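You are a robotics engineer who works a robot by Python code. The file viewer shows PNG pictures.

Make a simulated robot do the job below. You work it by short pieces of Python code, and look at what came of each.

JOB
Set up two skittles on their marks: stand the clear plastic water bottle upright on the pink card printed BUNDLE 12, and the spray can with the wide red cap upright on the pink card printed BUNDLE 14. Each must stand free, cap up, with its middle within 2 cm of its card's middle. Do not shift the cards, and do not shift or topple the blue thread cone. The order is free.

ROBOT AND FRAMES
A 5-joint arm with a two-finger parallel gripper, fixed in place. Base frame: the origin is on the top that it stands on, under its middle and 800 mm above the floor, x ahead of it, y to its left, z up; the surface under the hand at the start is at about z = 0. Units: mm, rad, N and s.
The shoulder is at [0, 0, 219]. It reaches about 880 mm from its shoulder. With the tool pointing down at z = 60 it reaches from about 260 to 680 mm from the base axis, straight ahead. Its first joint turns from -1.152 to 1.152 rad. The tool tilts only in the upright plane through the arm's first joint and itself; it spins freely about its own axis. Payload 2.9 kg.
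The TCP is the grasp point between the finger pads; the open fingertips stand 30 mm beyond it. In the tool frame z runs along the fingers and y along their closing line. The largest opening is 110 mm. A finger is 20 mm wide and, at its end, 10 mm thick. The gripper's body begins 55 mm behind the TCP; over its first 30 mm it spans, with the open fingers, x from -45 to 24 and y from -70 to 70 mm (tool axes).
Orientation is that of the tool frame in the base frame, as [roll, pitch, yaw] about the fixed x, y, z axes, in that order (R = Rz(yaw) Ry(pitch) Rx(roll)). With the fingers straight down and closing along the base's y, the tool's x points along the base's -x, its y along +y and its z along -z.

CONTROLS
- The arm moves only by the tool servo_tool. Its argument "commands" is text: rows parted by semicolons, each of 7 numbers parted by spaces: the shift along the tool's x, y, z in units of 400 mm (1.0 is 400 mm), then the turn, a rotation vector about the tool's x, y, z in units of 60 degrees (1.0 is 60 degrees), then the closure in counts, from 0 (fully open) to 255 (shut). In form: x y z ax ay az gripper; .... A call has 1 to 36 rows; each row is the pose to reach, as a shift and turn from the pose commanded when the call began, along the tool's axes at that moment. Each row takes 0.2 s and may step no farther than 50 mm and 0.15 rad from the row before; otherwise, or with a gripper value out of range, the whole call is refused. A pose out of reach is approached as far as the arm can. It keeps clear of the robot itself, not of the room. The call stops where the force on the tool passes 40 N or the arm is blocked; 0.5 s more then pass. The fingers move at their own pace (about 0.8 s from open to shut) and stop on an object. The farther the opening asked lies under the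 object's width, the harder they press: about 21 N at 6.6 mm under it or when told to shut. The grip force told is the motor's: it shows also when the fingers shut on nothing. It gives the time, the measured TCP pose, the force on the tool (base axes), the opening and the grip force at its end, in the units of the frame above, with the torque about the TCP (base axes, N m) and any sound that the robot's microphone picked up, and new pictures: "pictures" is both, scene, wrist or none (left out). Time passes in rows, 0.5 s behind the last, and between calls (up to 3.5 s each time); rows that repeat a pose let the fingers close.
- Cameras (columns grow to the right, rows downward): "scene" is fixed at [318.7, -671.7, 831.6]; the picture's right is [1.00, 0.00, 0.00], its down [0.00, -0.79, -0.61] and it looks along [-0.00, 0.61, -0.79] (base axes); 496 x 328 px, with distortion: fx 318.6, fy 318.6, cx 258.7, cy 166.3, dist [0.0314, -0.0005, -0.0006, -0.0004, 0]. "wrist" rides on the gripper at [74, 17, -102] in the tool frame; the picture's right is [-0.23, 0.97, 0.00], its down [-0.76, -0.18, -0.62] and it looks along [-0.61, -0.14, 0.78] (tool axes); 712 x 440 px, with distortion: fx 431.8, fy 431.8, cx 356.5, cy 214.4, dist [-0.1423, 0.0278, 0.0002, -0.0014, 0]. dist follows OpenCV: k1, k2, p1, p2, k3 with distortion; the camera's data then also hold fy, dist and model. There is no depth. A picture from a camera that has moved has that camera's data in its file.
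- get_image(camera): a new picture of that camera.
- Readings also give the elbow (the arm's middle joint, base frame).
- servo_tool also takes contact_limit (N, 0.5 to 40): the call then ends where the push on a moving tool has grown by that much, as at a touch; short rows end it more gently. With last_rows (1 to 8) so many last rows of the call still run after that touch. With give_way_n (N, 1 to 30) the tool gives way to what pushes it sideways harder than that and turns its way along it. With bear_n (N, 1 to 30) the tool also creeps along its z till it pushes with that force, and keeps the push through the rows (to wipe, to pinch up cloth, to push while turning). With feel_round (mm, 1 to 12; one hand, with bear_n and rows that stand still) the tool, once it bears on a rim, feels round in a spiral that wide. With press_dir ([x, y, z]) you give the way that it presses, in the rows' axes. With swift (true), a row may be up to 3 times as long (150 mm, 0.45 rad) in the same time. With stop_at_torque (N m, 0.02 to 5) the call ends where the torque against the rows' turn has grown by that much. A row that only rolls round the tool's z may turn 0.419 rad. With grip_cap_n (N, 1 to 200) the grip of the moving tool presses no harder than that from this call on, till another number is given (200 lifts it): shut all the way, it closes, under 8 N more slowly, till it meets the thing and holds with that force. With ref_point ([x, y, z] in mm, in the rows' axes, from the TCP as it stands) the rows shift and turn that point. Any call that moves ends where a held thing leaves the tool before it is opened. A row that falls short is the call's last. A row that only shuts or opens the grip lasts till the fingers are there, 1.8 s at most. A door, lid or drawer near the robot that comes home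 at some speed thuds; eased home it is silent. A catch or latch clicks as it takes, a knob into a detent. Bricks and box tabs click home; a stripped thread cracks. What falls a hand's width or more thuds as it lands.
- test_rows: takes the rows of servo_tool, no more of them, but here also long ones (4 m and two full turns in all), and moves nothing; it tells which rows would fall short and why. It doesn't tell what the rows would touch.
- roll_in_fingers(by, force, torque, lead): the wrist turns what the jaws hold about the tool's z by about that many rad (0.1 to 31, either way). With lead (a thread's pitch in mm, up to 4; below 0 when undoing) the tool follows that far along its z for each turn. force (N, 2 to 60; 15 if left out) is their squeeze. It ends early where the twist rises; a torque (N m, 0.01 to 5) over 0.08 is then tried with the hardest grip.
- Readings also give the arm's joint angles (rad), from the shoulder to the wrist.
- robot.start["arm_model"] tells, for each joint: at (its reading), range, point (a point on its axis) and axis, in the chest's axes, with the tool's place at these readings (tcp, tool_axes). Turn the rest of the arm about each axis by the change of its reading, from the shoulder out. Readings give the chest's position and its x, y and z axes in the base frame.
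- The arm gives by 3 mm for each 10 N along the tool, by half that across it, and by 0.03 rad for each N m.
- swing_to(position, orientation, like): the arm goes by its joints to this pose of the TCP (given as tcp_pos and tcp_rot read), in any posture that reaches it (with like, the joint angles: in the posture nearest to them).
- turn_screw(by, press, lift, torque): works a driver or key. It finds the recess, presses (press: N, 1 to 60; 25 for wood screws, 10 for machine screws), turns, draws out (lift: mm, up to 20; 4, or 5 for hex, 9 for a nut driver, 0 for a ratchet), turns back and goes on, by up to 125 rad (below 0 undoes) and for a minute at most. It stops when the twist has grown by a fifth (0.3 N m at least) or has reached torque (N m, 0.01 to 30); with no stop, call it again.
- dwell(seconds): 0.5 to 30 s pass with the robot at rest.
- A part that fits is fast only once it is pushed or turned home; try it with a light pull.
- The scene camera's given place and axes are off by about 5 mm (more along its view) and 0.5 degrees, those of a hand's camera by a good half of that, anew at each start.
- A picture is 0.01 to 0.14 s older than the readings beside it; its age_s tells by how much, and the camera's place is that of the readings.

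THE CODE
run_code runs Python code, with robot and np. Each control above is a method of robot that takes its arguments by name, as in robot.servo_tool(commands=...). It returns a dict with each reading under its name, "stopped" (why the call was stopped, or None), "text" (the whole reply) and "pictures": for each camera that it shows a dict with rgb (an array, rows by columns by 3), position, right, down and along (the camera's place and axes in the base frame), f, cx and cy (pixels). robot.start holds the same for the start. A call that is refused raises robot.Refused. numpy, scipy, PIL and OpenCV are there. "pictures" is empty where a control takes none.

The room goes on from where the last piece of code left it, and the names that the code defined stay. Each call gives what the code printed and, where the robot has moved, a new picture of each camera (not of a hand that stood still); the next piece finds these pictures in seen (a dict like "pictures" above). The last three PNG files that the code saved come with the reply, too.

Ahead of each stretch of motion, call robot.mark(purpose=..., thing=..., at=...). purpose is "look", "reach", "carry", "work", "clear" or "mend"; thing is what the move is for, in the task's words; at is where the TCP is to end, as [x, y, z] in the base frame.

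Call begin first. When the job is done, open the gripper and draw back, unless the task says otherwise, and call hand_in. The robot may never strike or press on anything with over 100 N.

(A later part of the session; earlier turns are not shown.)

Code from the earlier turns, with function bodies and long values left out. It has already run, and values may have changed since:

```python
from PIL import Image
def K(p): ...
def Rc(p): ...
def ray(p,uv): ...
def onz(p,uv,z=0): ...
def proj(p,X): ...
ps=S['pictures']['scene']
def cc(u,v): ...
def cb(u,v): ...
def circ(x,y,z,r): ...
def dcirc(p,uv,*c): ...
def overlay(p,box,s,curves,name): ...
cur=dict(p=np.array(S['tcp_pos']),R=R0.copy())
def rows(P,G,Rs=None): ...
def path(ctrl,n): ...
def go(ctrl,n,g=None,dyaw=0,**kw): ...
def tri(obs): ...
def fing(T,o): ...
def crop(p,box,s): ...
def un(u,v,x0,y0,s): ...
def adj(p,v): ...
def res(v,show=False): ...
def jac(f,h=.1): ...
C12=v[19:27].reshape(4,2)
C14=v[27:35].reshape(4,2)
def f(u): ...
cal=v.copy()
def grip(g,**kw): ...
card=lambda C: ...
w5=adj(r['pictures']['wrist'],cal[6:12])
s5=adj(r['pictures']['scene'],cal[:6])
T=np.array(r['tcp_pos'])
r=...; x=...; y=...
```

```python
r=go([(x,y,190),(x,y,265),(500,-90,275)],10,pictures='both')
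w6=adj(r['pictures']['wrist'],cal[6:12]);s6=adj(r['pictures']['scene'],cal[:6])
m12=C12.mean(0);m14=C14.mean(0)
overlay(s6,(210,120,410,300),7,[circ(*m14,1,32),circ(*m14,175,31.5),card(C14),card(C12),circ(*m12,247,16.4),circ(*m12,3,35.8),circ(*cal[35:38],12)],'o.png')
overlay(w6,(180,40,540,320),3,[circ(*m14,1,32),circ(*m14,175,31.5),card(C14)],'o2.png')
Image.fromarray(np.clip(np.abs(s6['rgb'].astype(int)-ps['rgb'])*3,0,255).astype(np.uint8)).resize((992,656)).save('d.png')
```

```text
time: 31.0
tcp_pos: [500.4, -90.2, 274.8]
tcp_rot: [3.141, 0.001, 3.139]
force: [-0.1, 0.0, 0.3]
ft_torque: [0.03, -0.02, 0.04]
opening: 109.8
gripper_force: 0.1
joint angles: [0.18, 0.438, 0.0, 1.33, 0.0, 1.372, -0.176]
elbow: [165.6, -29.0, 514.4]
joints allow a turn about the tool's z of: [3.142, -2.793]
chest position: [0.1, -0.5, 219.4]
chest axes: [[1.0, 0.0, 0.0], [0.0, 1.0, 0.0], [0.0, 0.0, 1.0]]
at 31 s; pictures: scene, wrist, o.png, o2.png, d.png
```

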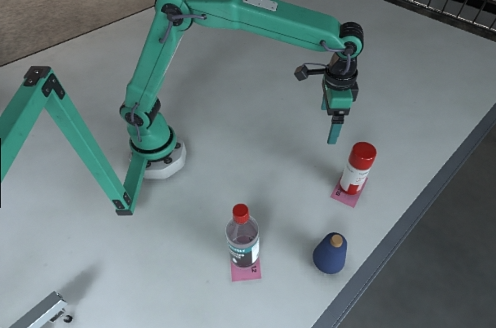

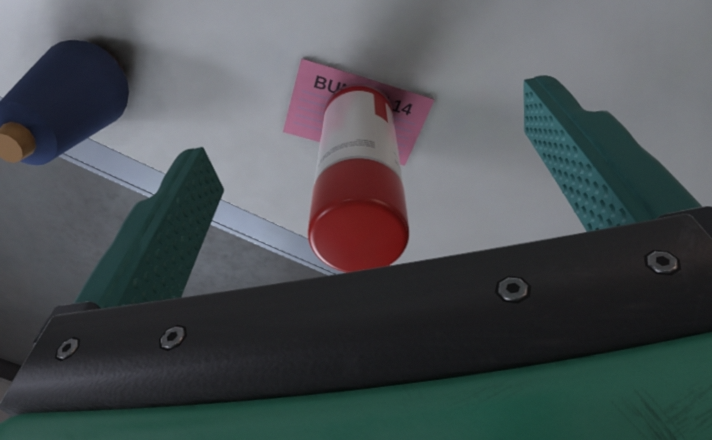

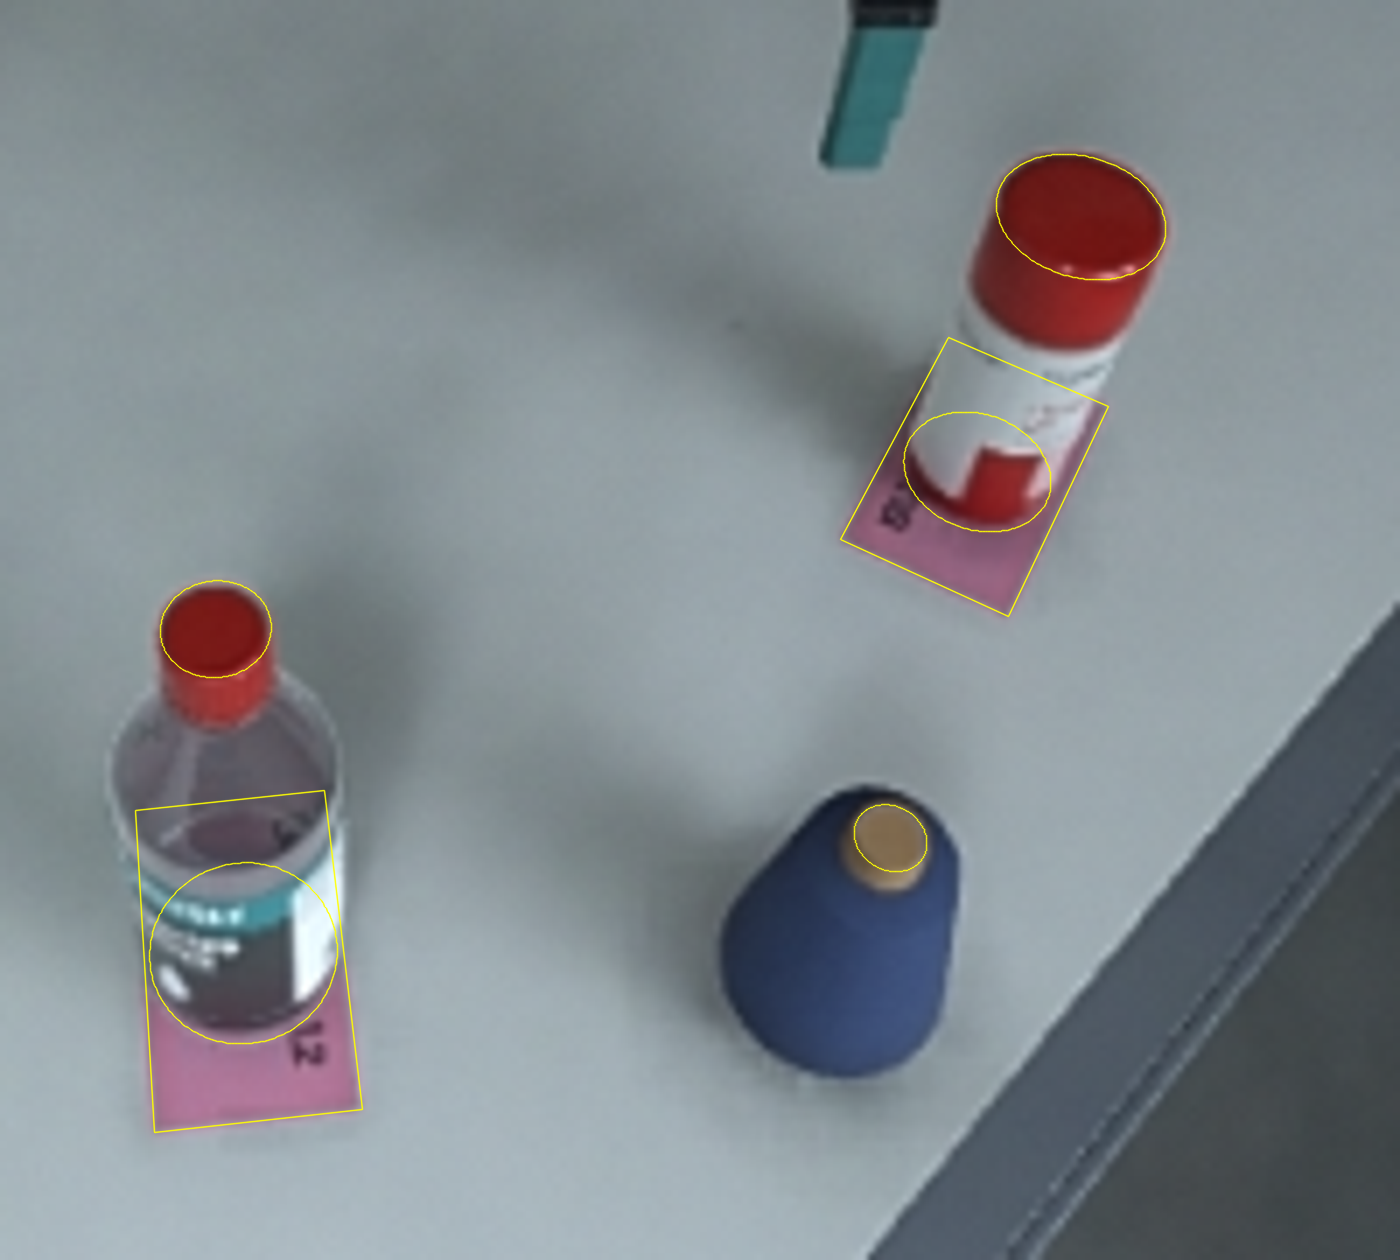

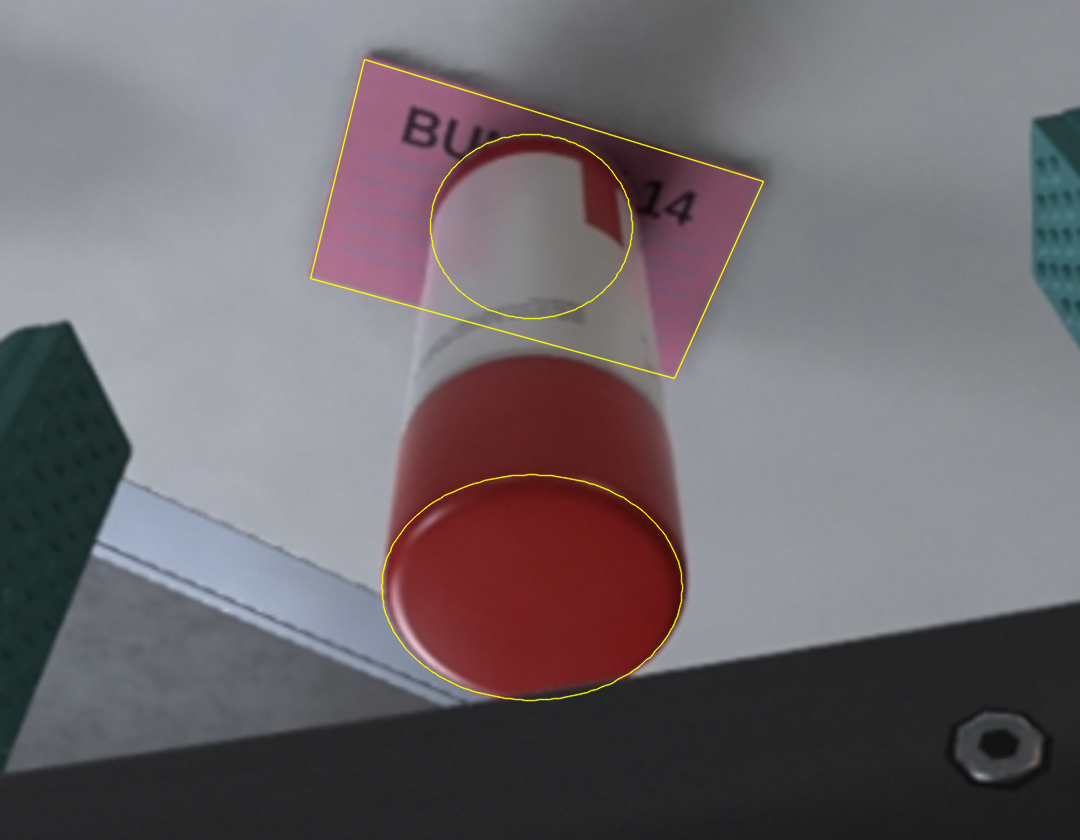

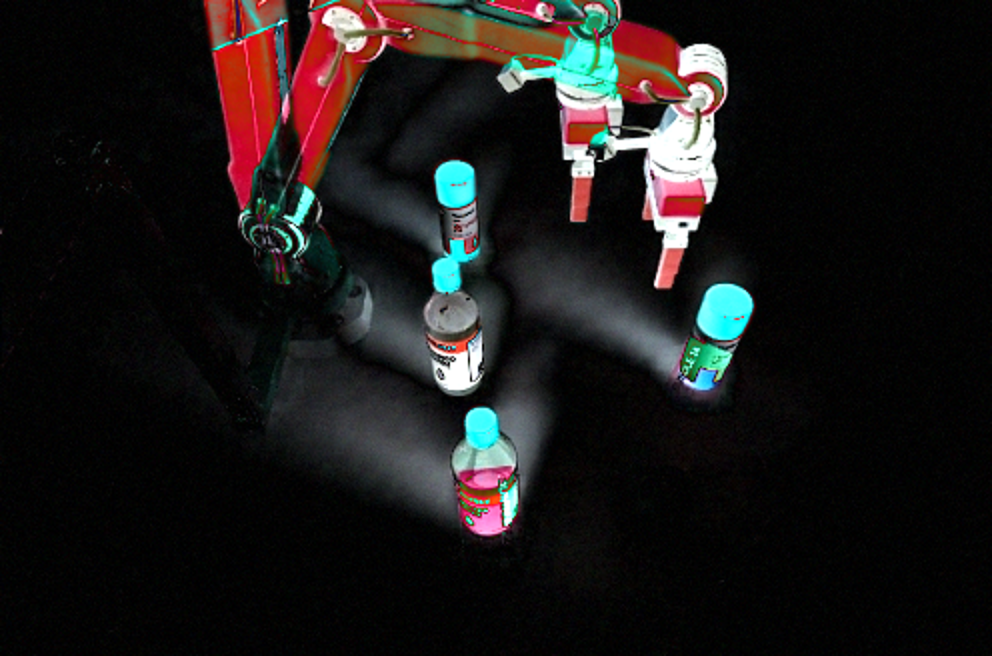

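Request:
hand_in()

```text
Handed in.
```

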